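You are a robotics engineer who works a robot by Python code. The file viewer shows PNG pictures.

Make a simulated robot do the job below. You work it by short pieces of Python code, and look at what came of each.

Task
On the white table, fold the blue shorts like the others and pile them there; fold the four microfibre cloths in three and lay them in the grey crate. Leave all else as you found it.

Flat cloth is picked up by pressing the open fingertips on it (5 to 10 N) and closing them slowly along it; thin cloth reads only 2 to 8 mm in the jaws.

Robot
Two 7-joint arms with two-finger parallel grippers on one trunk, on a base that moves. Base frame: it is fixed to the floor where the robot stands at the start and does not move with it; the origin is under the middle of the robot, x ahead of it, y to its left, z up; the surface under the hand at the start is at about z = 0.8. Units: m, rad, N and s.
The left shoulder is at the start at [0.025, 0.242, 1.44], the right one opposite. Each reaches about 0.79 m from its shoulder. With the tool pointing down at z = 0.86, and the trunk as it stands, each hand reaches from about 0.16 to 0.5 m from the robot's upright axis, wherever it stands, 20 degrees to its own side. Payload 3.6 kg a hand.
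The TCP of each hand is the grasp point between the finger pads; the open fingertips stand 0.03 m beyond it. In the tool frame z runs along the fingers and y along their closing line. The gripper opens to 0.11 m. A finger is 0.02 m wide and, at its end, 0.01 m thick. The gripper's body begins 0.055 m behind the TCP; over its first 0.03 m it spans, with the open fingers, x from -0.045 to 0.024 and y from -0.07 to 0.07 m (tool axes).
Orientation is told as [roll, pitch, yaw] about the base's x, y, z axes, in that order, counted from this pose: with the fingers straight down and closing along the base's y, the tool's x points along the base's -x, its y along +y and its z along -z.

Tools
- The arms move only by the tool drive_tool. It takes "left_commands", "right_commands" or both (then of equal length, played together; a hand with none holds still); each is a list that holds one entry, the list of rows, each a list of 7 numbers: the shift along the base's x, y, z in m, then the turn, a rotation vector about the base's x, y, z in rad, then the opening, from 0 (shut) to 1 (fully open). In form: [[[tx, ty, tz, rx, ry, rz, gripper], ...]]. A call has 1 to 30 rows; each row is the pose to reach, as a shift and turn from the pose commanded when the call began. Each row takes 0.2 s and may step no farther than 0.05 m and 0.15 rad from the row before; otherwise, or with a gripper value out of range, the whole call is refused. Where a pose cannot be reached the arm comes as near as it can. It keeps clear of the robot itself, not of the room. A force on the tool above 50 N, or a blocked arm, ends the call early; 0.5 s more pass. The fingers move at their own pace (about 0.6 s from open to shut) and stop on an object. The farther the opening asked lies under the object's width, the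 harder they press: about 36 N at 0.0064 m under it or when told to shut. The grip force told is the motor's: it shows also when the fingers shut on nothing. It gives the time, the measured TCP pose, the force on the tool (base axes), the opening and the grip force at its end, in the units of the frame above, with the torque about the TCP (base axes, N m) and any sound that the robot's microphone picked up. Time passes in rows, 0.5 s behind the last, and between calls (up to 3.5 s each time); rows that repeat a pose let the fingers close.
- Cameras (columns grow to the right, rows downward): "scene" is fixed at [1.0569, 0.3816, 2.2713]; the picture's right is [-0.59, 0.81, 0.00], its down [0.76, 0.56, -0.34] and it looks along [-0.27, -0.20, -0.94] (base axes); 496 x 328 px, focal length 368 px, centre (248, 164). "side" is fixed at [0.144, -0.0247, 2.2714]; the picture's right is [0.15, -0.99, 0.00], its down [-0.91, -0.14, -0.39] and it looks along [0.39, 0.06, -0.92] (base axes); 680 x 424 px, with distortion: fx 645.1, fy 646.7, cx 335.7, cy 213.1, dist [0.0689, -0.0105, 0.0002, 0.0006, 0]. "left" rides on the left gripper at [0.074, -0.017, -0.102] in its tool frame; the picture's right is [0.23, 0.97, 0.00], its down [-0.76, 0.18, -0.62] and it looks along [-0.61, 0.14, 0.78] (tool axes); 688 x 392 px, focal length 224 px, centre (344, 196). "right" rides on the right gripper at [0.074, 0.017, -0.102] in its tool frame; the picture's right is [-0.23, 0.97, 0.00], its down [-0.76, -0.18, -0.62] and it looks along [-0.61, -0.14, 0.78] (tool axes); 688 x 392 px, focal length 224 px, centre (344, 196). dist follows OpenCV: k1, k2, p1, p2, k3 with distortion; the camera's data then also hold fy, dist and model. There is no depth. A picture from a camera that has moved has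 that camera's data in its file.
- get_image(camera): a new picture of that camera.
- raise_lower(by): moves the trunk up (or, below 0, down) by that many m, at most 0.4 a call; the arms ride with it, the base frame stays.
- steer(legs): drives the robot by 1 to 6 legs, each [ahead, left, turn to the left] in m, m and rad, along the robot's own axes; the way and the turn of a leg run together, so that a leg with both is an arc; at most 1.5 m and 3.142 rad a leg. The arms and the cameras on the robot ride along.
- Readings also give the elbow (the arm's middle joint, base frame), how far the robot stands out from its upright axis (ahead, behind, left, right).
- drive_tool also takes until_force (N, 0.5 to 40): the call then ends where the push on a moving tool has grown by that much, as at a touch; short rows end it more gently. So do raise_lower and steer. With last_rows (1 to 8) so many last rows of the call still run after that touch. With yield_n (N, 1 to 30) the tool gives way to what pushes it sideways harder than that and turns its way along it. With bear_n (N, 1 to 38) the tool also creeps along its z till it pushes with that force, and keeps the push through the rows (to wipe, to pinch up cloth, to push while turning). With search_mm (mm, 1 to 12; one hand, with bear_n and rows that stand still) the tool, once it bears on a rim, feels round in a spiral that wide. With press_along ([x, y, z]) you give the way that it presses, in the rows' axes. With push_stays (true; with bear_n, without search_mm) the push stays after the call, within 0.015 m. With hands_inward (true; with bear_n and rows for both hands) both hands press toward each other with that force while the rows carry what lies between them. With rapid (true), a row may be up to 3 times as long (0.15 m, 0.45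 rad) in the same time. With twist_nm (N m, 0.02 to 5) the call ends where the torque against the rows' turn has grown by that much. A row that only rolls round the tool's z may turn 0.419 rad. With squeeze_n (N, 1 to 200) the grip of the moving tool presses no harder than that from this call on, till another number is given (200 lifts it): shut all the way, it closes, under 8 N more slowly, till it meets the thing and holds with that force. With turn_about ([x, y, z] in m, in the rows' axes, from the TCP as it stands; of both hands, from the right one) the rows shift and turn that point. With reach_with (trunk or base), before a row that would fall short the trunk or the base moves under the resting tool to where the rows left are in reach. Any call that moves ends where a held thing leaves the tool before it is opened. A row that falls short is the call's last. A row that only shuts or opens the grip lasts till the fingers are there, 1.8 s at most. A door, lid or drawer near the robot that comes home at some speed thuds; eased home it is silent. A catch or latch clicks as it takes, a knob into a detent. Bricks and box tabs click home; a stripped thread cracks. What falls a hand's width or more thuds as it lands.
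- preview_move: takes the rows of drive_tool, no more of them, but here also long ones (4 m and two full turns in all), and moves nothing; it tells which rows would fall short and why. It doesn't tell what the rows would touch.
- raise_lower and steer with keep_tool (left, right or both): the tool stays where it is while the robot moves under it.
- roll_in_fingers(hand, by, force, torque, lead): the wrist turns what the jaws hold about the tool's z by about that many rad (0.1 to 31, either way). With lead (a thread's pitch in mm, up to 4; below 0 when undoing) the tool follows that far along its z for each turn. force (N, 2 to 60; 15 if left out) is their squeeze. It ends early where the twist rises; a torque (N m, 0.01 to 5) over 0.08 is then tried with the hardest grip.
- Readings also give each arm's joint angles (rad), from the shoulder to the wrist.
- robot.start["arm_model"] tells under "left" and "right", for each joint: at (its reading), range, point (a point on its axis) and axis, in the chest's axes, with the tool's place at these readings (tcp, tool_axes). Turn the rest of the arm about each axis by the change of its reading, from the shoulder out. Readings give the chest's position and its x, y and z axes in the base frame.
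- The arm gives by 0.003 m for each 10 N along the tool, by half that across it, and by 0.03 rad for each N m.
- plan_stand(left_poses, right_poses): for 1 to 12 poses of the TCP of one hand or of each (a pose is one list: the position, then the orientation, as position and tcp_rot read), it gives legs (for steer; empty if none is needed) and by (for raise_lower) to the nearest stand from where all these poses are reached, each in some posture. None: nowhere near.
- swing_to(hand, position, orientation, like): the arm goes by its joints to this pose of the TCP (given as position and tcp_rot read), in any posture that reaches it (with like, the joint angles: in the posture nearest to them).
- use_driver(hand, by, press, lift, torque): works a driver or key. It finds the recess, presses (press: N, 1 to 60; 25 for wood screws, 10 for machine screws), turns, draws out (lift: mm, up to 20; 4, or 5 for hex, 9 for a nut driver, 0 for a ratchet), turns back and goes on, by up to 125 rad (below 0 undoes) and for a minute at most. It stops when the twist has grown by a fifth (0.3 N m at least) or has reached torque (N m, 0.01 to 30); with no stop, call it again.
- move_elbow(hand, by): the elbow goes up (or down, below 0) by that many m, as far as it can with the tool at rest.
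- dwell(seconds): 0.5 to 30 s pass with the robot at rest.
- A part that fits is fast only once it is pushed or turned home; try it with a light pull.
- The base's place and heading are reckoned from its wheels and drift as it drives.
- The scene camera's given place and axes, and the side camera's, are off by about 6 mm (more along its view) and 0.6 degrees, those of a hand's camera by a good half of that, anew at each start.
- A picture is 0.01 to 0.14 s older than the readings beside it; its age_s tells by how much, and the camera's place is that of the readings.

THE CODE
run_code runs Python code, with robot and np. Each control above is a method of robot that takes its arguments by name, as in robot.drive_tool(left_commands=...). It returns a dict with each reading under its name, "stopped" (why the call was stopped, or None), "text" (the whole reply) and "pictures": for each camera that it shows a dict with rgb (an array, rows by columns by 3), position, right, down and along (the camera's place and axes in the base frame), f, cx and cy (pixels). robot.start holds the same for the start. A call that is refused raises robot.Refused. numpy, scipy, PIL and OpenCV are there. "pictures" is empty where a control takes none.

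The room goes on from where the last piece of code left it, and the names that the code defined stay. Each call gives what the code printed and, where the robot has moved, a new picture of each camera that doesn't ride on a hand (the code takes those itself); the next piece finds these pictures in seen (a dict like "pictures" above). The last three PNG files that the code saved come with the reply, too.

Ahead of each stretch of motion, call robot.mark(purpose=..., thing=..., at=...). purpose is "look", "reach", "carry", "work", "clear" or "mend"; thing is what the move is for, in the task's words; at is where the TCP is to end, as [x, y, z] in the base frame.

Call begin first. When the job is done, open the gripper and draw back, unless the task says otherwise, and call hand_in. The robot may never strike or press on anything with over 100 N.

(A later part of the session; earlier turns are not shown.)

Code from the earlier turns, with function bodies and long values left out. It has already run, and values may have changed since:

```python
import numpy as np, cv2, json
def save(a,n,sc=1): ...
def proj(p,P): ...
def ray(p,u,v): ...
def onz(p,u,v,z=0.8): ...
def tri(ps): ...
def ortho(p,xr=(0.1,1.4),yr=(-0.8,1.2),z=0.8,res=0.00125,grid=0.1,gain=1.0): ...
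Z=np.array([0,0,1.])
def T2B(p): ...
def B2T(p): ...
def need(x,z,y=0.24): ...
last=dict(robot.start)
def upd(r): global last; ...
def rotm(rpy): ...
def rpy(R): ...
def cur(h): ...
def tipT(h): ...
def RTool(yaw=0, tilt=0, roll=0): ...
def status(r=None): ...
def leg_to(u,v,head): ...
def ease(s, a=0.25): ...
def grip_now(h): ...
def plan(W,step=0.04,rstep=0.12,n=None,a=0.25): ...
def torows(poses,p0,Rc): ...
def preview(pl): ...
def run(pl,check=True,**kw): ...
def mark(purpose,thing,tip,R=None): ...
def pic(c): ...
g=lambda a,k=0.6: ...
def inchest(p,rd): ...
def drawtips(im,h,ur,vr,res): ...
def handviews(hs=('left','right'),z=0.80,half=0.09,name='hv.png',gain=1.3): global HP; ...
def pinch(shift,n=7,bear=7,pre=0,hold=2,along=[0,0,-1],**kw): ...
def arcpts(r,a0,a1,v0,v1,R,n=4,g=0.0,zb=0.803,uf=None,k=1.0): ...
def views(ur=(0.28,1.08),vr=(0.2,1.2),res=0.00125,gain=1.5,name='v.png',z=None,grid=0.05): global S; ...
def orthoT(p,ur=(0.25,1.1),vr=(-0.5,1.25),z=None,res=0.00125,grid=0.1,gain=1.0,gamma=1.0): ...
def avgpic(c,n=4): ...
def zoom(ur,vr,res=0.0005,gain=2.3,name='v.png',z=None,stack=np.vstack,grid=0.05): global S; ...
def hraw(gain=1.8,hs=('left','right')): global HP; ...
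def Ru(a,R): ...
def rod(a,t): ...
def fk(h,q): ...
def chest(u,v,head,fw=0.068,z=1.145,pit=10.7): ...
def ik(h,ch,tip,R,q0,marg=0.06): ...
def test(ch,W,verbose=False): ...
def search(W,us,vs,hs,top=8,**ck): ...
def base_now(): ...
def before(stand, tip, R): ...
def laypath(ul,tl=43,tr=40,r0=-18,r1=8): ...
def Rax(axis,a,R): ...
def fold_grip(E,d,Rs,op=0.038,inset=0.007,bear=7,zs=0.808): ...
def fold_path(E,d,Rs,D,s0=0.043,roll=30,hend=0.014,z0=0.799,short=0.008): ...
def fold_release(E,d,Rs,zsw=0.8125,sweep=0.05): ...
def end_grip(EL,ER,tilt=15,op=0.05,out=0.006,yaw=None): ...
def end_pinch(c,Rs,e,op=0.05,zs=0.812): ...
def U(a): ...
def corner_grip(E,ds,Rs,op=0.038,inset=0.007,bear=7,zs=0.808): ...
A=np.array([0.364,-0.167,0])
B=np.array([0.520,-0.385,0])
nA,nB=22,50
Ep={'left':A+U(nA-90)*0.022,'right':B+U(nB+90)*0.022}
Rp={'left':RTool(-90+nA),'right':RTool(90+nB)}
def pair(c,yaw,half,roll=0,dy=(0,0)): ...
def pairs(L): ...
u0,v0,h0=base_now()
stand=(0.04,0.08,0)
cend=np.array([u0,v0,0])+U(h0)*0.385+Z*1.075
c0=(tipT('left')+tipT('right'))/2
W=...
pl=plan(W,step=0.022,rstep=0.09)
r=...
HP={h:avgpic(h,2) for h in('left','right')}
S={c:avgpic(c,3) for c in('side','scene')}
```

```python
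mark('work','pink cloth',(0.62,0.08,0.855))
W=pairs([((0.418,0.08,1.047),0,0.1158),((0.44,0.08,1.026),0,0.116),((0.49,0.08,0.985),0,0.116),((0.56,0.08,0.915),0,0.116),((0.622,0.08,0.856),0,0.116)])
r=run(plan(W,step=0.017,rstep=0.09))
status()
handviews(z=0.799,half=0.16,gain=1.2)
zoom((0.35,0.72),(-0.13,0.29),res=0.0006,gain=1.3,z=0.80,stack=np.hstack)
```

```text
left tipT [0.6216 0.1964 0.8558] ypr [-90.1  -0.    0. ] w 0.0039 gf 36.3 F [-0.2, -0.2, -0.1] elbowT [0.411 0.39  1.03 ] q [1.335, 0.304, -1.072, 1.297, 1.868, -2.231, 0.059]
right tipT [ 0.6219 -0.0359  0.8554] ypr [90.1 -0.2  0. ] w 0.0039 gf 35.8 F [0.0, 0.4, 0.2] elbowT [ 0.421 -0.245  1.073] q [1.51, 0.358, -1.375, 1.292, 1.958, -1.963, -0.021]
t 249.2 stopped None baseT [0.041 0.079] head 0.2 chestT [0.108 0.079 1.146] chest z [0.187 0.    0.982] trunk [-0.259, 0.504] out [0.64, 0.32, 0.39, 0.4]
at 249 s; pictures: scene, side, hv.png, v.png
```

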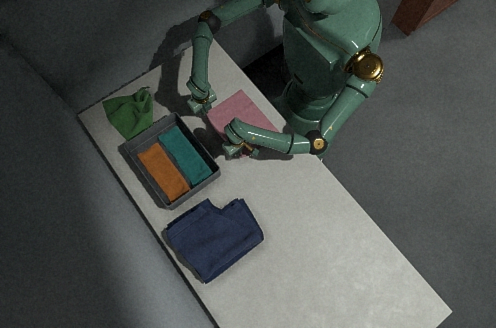

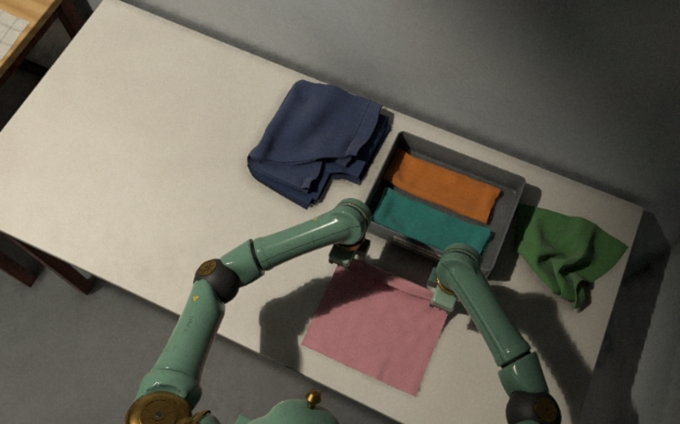

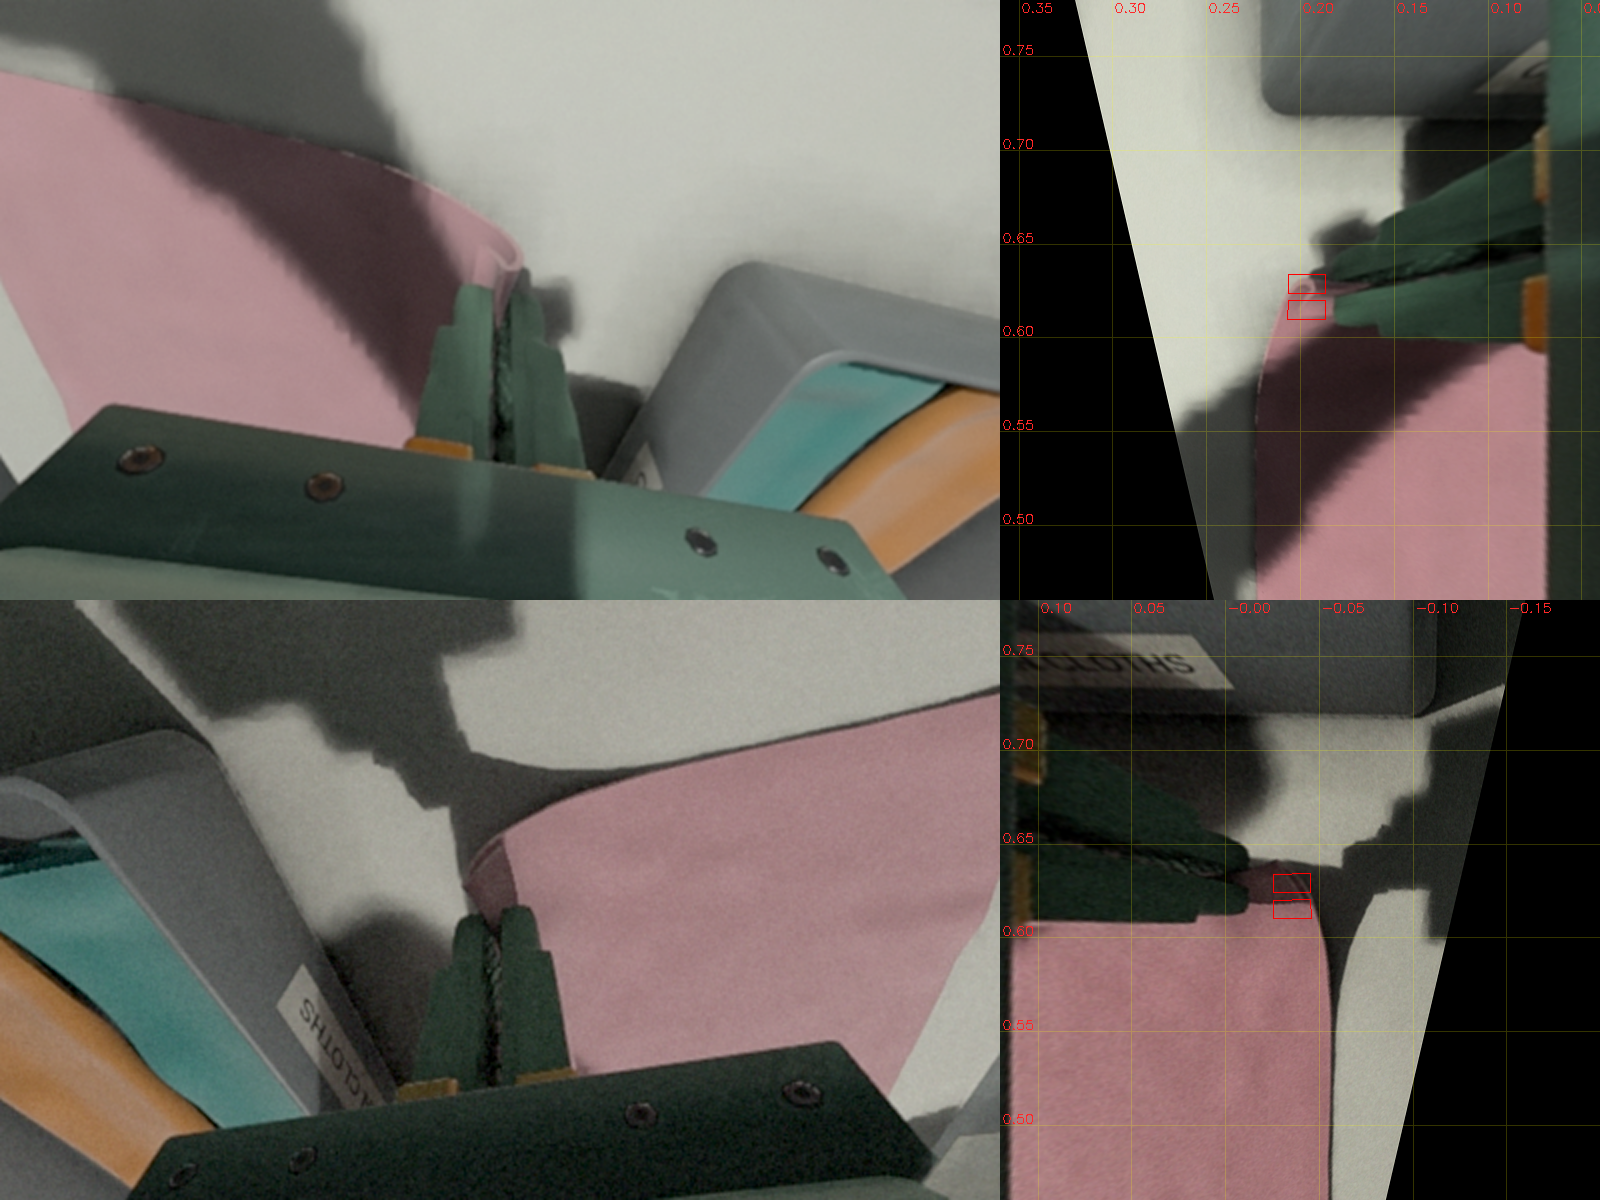

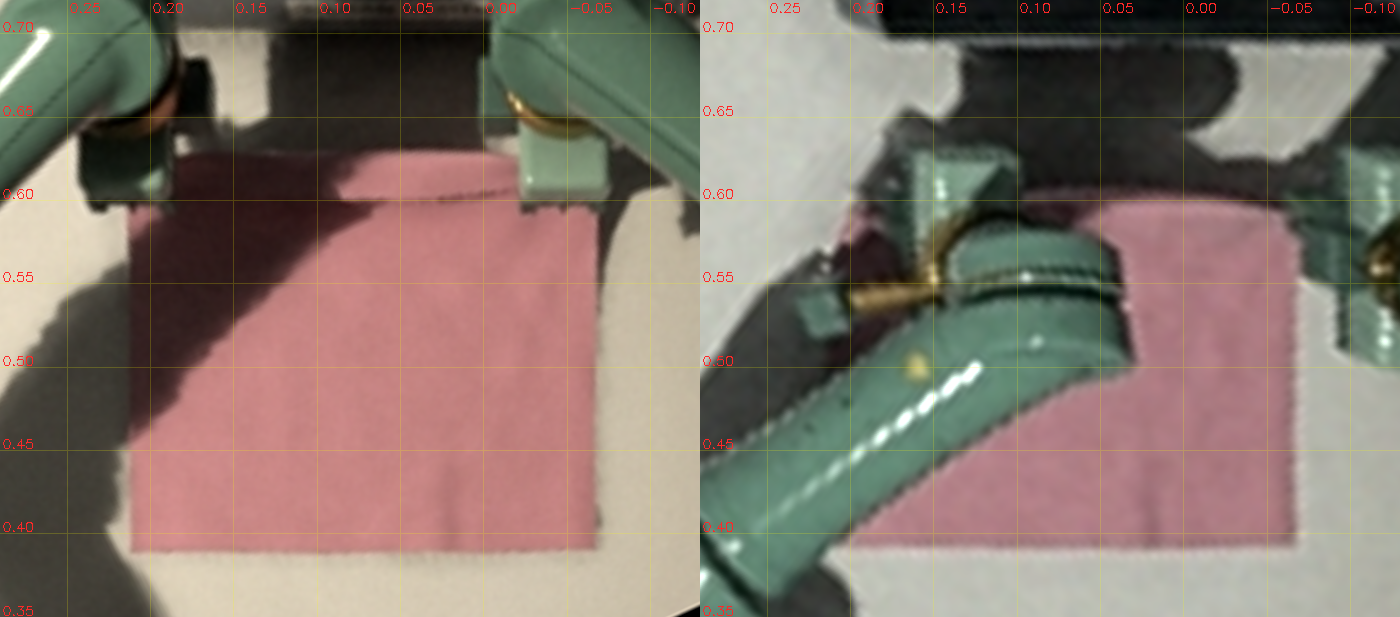

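```python
W=pairs([((0.597,0.0808,0.848),0,0.116),((0.576,0.081,0.832),0,0.116),((0.555,0.081,0.813),0,0.116)])
r=run(plan(W,step=0.014,rstep=0.09))
status()
handviews(z=0.802,half=0.12,gain=1.2)
```

```text
left tipT [0.5558 0.1969 0.8128] ypr [-90.1   0.1   0. ] w 0.0039 gf 35.7 F [-0.1, -0.2, 0.2] elbowT [0.382 0.425 0.993] q [1.187, 0.424, -1.114, 1.609, 1.826, -2.196, 0.213]
right tipT [ 0.555  -0.0353  0.8134] ypr [89.9  0.1  0.1] w 0.0039 gf 36.0 F [0.2, -0.2, -0.2] elbowT [ 0.401 -0.281  1.047] q [1.412, 0.482, -1.431, 1.607, 1.869, -1.888, 0.145]
t 250.9 stopped None baseT [0.041 0.079] head 0.2 chestT [0.109 0.079 1.145] chest z [0.188 0.    0.982] trunk [-0.259, 0.504] out [0.57, 0.32, 0.42, 0.43]
at 251 s; pictures: scene, side, hv.png
```

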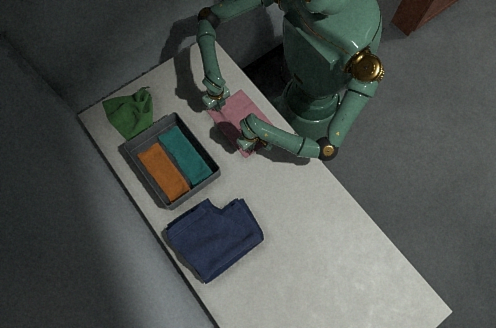

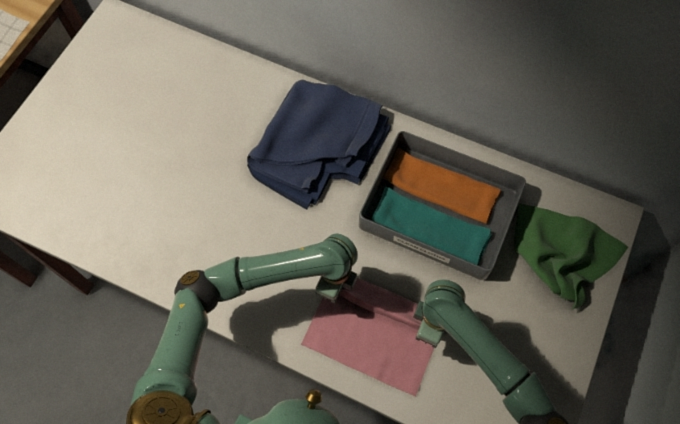

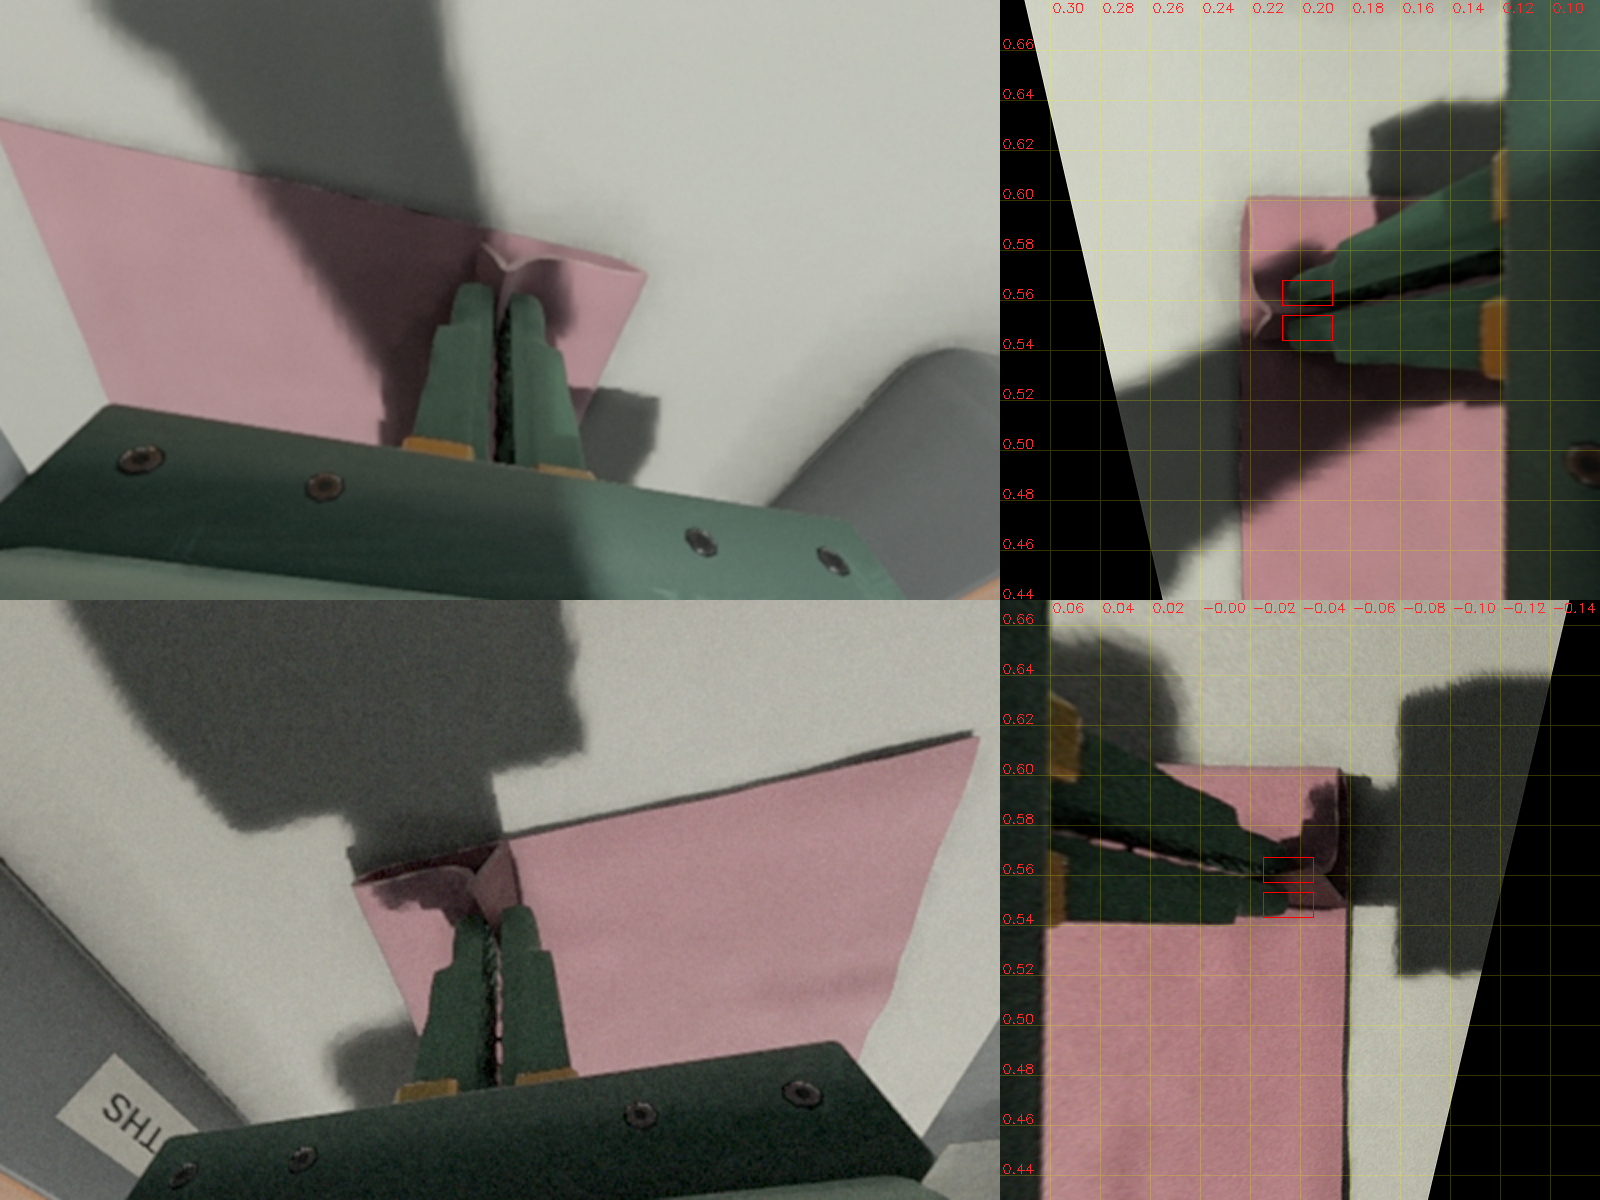

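```python
Rs={'left':RTool(-90),'right':RTool(90)}
W={h:[((0.547,v,0.813),Rs[h],0.08),((0.530,v,0.813),Rs[h],0.42),((0.485,v,0.812),Rs[h],0.42),((0.436,v-s*0.001,0.836),Rs[h],0.38)] for h,v,s in(('left',0.197,1),('right',-0.035,-1))}
r=run(plan(W,step=0.013,rstep=0.1))
status()
handviews(z=0.80,half=0.12,gain=1.2)
zoom((0.35,0.72),(-0.13,0.29),res=0.0006,gain=1.3,z=0.80,stack=np.hstack)
```

```text
left tipT [0.4351 0.1961 0.8363] ypr [-89.6  -0.   -0.1] w 0.0435 gf 0.0 F [-0.1, -0.1, 0.0] elbowT [0.367 0.473 1.008] q [1.22, 0.595, -1.272, 2.128, 1.972, -2.224, 0.649]
right tipT [ 0.4355 -0.0338  0.8358] ypr [89.9 -0.  -0.2] w 0.0429 gf 0.0 F [-0.1, -0.3, 0.1] elbowT [ 0.386 -0.32   1.06 ] q [1.45, 0.618, -1.529, 2.126, 1.906, -1.93, 0.559]
t 253.6 stopped None baseT [0.041 0.079] head 0.2 chestT [0.108 0.079 1.145] chest z [0.188 0.    0.982] trunk [-0.259, 0.504] out [0.45, 0.32, 0.46, 0.46]
at 254 s; pictures: scene, side, hv.png, v.png
```

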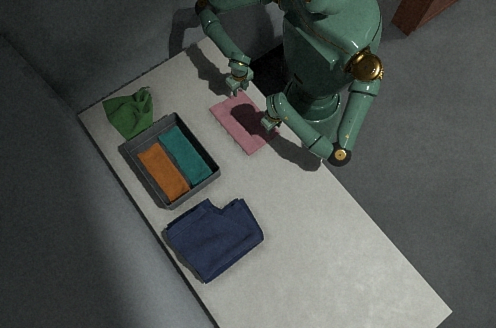

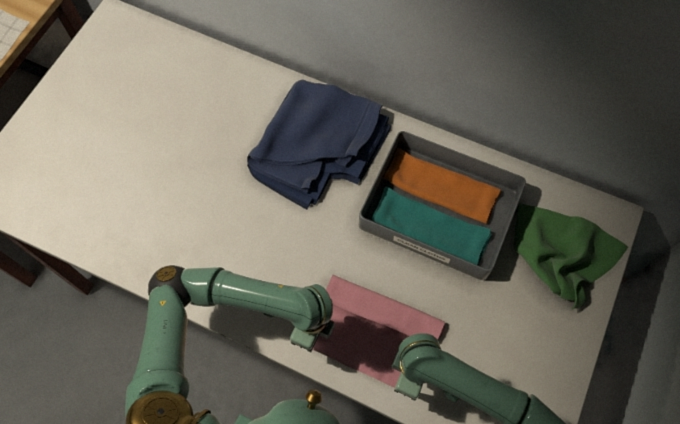

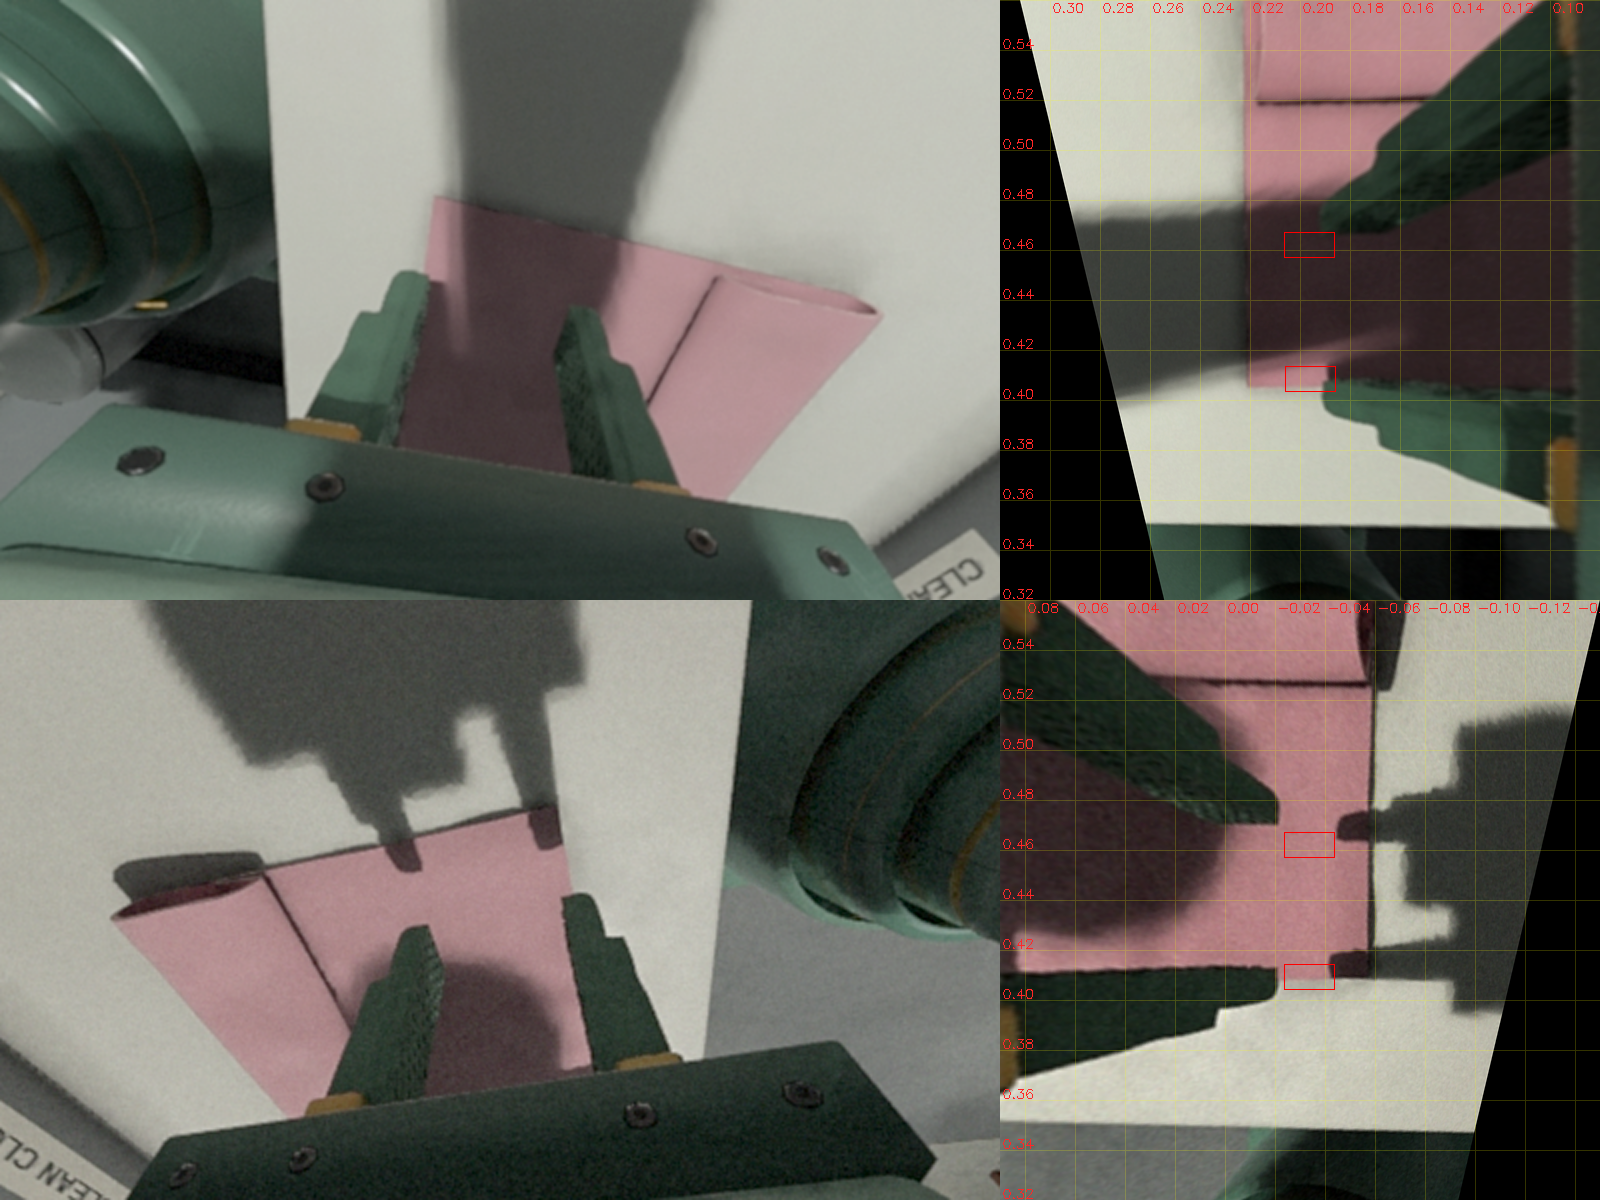

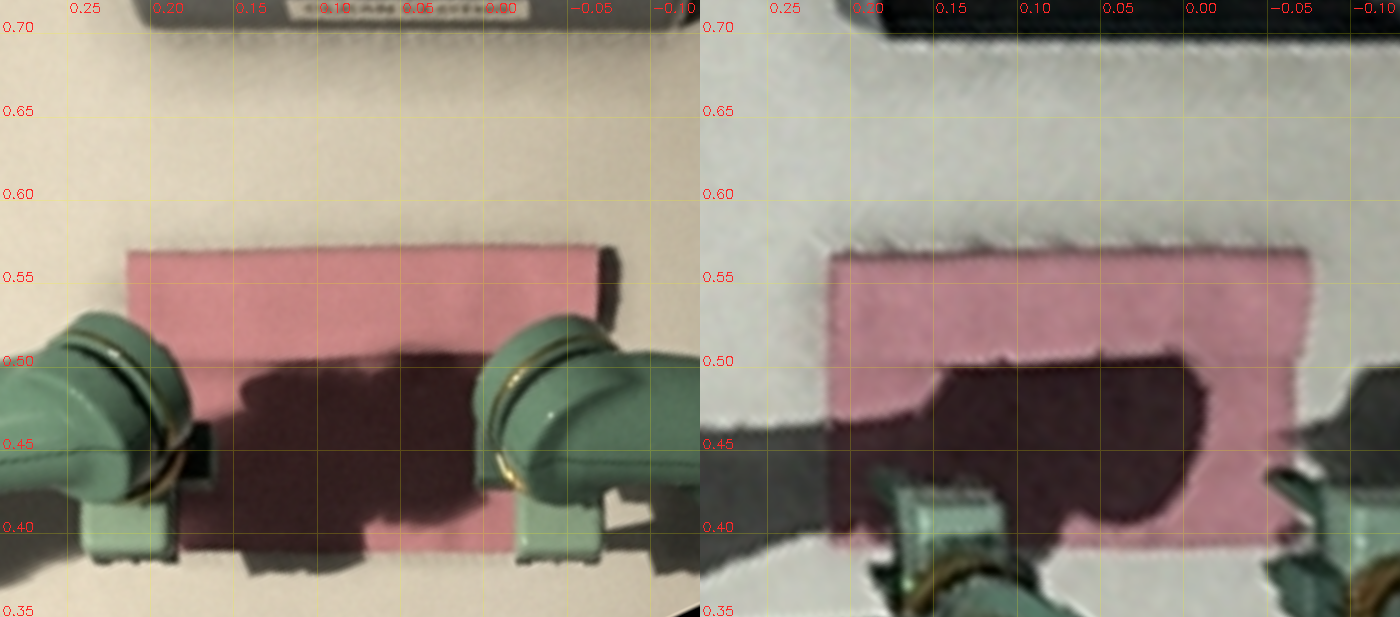

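```python
HP={h:avgpic(h,4) for h in('left','right')}
a=HP['left']['rgb'][110:200,420:550];b=HP['right']['rgb'][110:200,140:270]
save(np.vstack([np.clip(a*1.5,0,255),np.clip(b*1.7,0,255)]),'hands.png',8)
```

```text
at 254 s; pictures: hands.png
```

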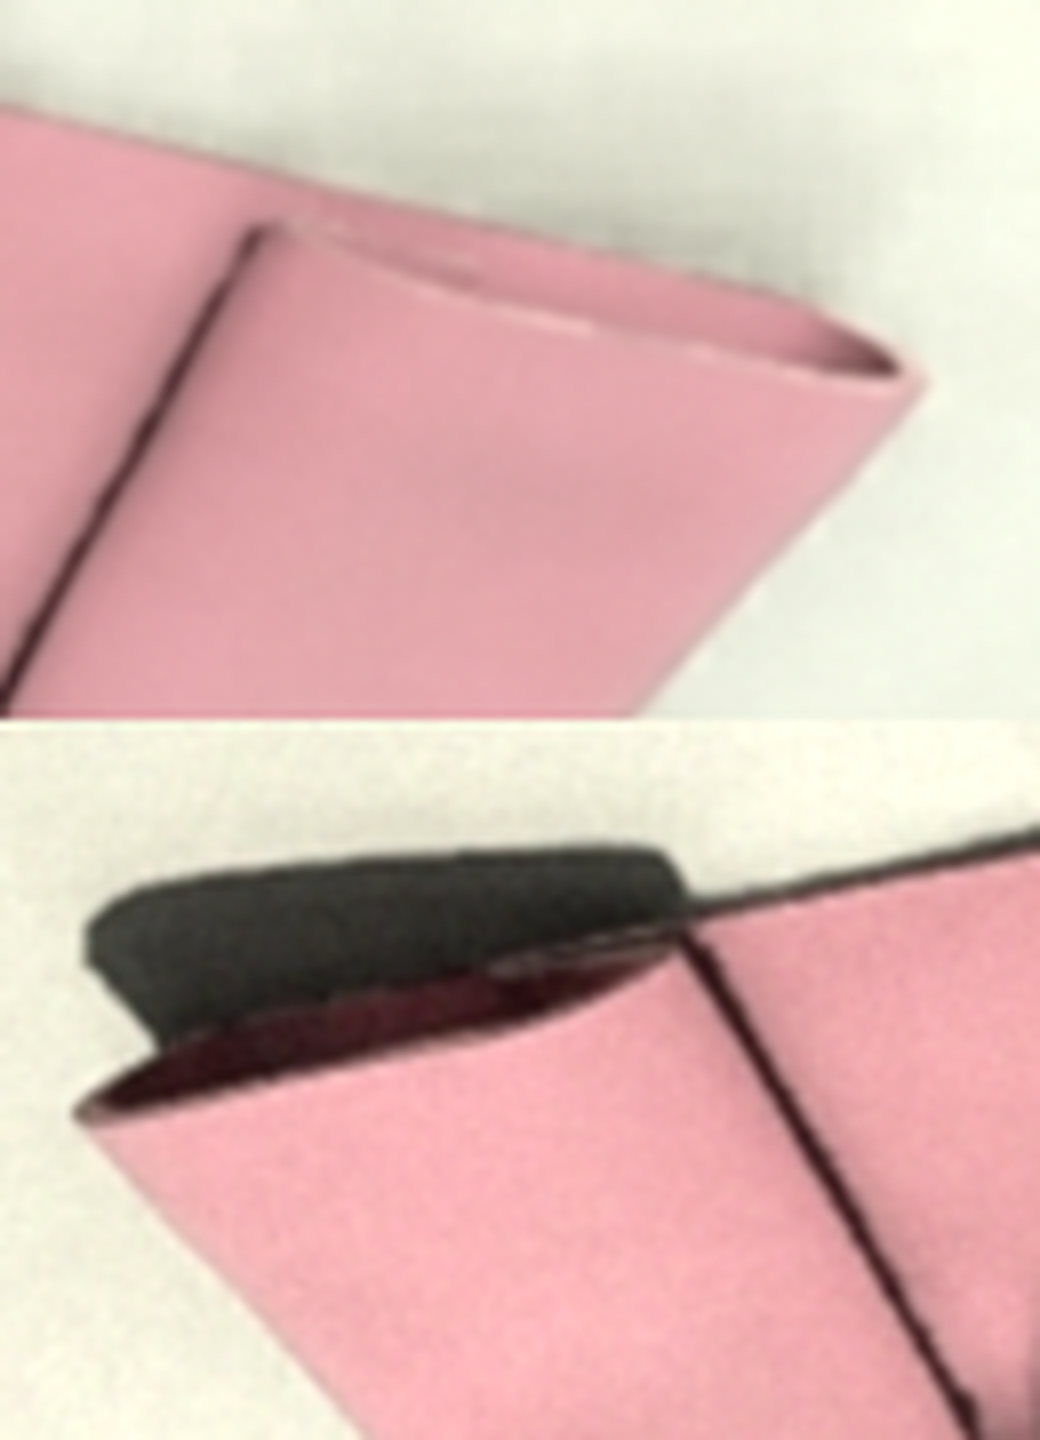

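```python
mark('mend','pink cloth',(0.548,0.08,0.80))
cm={'left':np.array([0.5445,0.196,0]),'right':np.array([0.550,-0.034,0])}
W={h:[(cm[h]+[-0.04,0,0.84],Rs[h],0.34),(cm[h]+[-0.003,0,0.827],Rs[h],0.34),(cm[h]+Z*0.811,Rs[h],0.34)] for h in cm}
r=run(plan(W,step=0.018))
r=pinch({h:np.array([0.003,0,0]) for h in cm},n=6,bear=6,pre=5,hold=5)
status()
HP={h:avgpic(h,3) for h in('left','right')}
a=HP['left']['rgb'][80:210,240:470];b=HP['right']['rgb'][80:210,220:450]
save(np.vstack([np.clip(a*1.4,0,255),np.clip(b*1.7,0,255)]),'hands.png',5)
```

```text
left tipT [0.5474 0.1952 0.805 ] ypr [-90.1  -0.2   0.4] w 0.0069 gf 15.9 F [-1.0, 0.2, 6.0] elbowT [0.377 0.426 0.985] q [1.154, 0.424, -1.11, 1.635, 1.794, -2.196, 0.229]
right tipT [ 0.5533 -0.0334  0.8038] ypr [89.9  0.1 -0.1] w 0.0039 gf 22.4 F [-0.8, -0.3, 5.5] elbowT [ 0.401 -0.278  1.042] q [1.393, 0.475, -1.438, 1.599, 1.84, -1.868, 0.134]
t 265.1 stopped None baseT [0.041 0.079] head 0.2 chestT [0.107 0.079 1.146] chest z [0.186 0.    0.982] trunk [-0.259, 0.504] out [0.57, 0.32, 0.42, 0.42]
at 265 s; pictures: scene, side, hands.png
```

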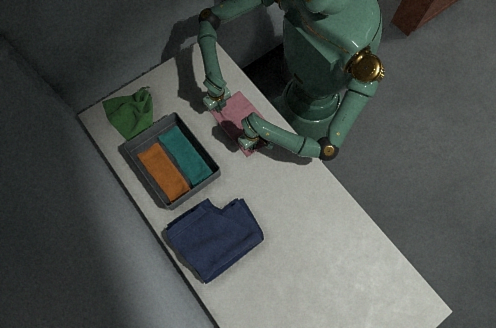

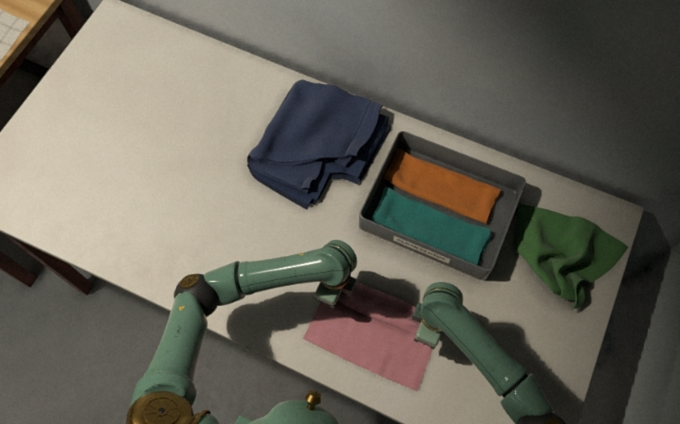

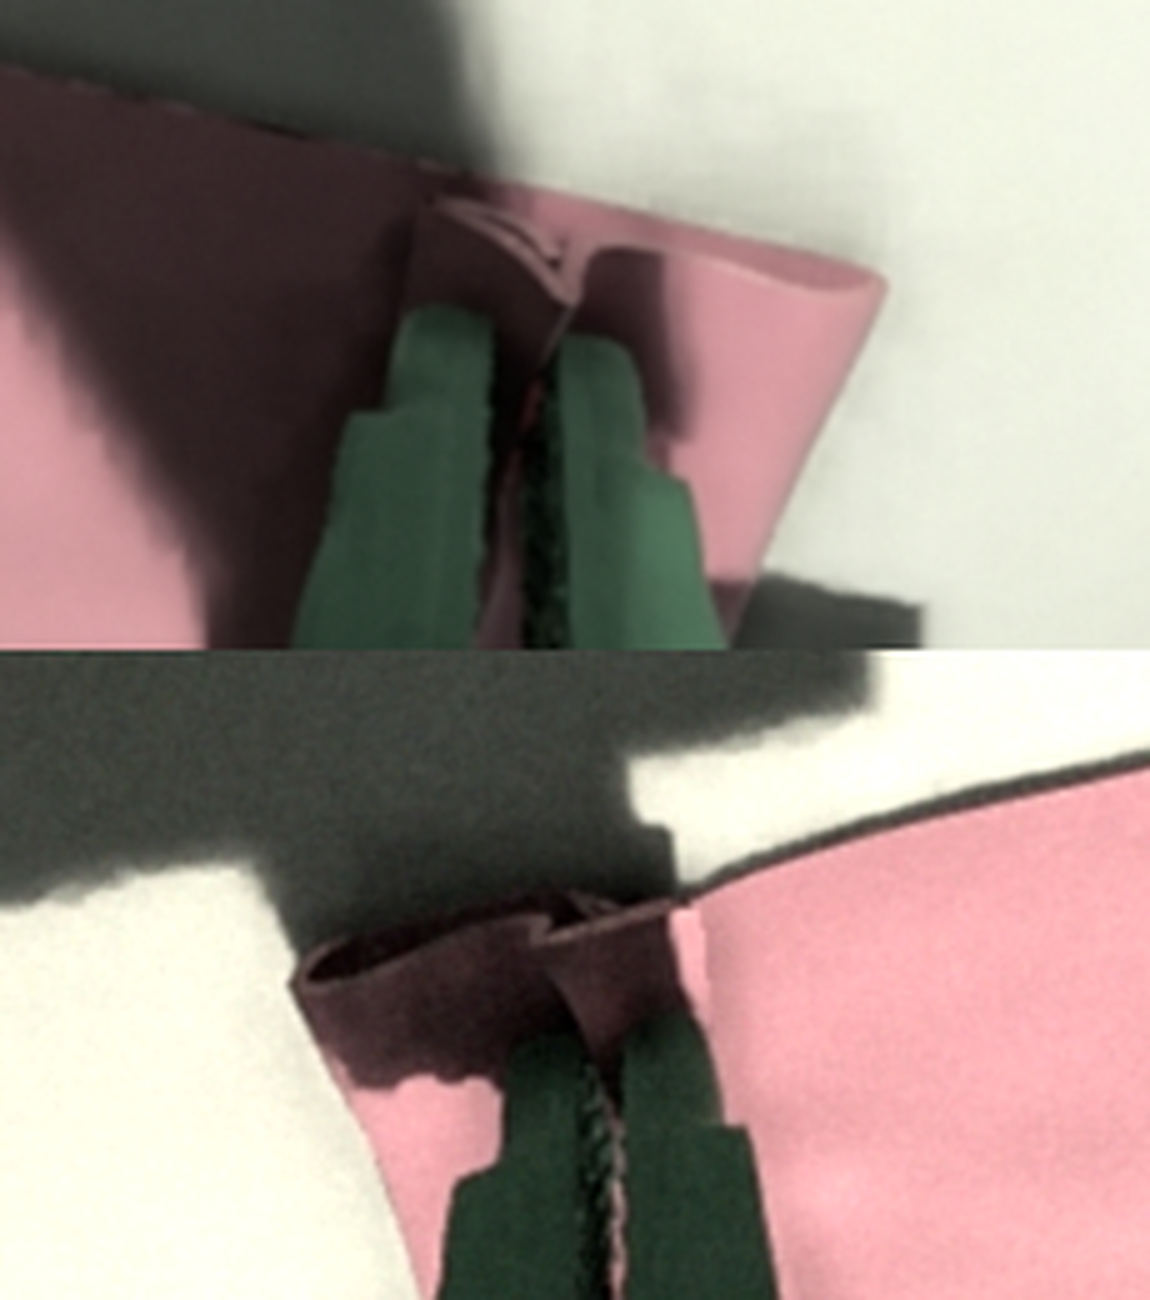

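```python
W={h:[(tipT(h)+[0.004,0,0.02],Rs[h],0),(np.array([0.553+(0.004 if h=='right' else 0),tipT(h)[1],0.85]),Rs[h],0)] for h in cm}
r=run(plan(W,step=0.012))
status()
HP={h:avgpic(h,3) for h in('left','right')}
a=HP['left']['rgb'][40:210,200:470];b=HP['right']['rgb'][40:210,220:490]
save(np.vstack([np.clip(a*1.4,0,255),np.clip(b*1.7,0,255)]),'hands.png',4)
zoom((0.35,0.72),(-0.13,0.29),res=0.0006,gain=1.3,z=0.80,stack=np.hstack)
```

```text
left tipT [0.5532 0.1958 0.8477] ypr [-90.   -0.1  -0.3] w 0.0054 gf 35.8 F [-0.2, -0.3, -0.1] elbowT [0.393 0.43  1.017] q [1.276, 0.44, -1.14, 1.648, 1.958, -2.258, 0.305]
right tipT [ 0.5571 -0.0339  0.8474] ypr [89.9 -0.  -0.1] w 0.0039 gf 22.2 F [0.3, 0.0, 0.1] elbowT [ 0.407 -0.283  1.069] q [1.491, 0.487, -1.436, 1.634, 1.962, -1.937, 0.19]
t 266.7 stopped None baseT [0.041 0.079] head 0.2 chestT [0.108 0.079 1.146] chest z [0.187 0.    0.982] trunk [-0.259, 0.504] out [0.57, 0.32, 0.43, 0.43]
at 267 s; pictures: scene, side, hands.png, v.png
```

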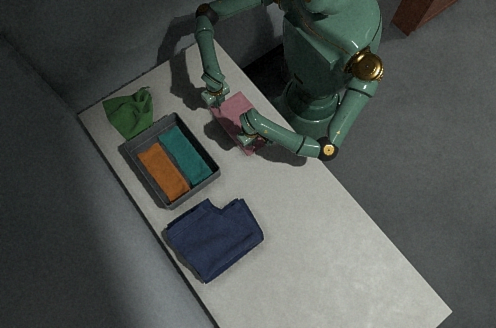

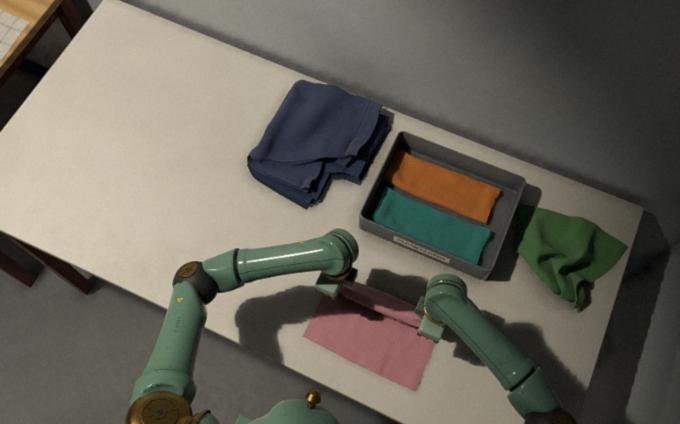

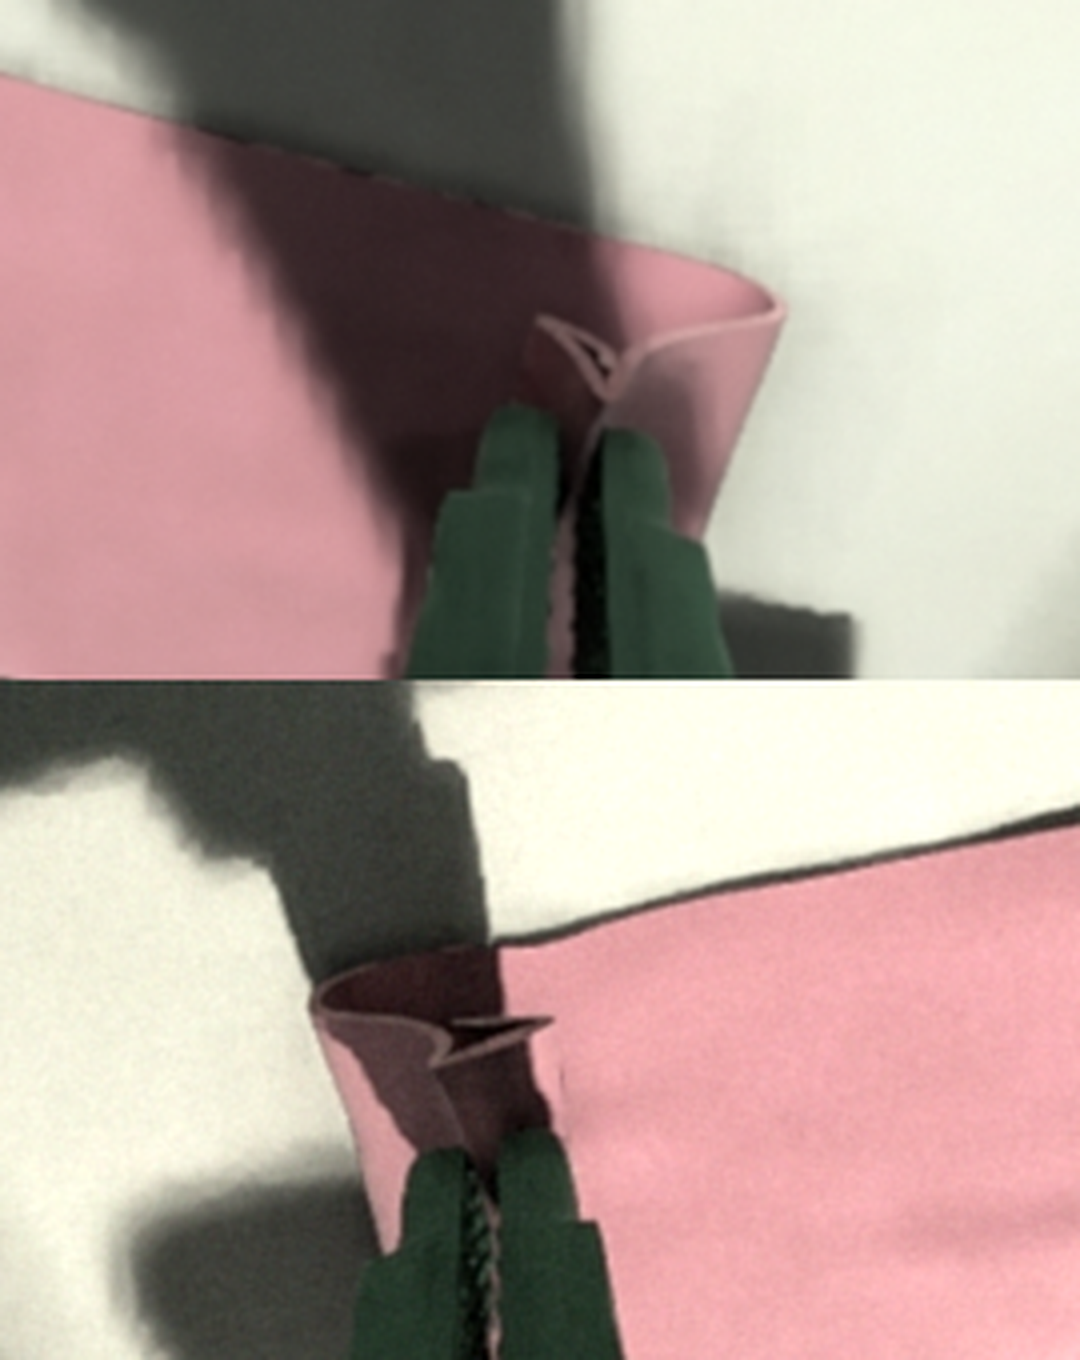

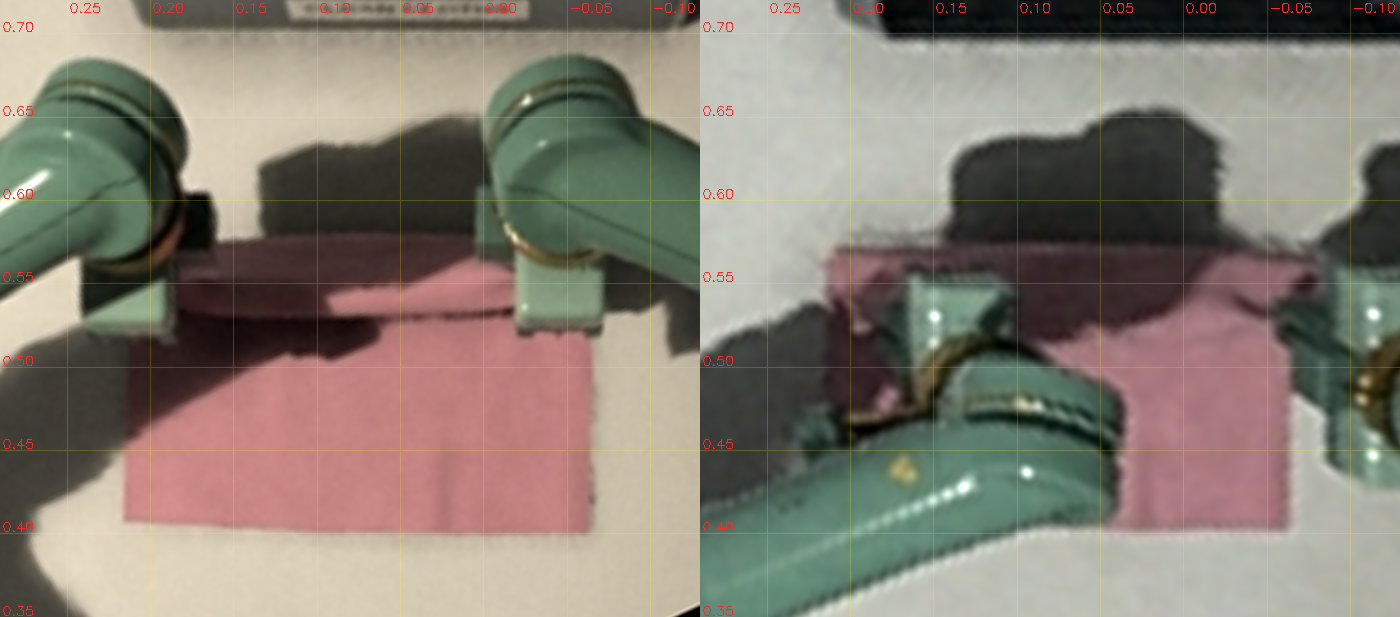

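```python
mark('mend','pink cloth',(0.445,0.085,0.80))
W={h:[((0.552,v,0.825),Rs[h],0.0),((0.548,v,0.822),Rs[h],0.36),((0.53,v,0.845),Rs[h],0.38),((ue+0.027,v+0.004,0.84),Rs[h],0.38)] for h,v,ue in(('left',0.196,0.422),('right',-0.034,0.417))}
r=run(plan(W,step=0.014))
status()
handviews(z=0.80,half=0.12,gain=1.2)
```

```text
left tipT [0.449  0.1998 0.8396] ypr [-89.9   0.5   0.1] w 0.0411 gf 0.1 F [0.0, -0.1, -0.1] elbowT [0.365 0.475 1.008] q [1.21, 0.599, -1.232, 2.091, 1.976, -2.232, 0.597]
right tipT [ 0.4441 -0.0295  0.84  ] ypr [90.3  0.1  0. ] w 0.0408 gf 0.0 F [0.5, 0.2, -0.4] elbowT [ 0.391 -0.314  1.069] q [1.485, 0.6, -1.548, 2.089, 1.923, -1.906, 0.525]
t 269.8 stopped None baseT [0.041 0.079] head 0.2 chestT [0.108 0.079 1.146] chest z [0.187 0.    0.982] trunk [-0.259, 0.504] out [0.47, 0.32, 0.47, 0.45]
at 270 s; pictures: scene, side, hv.png
```

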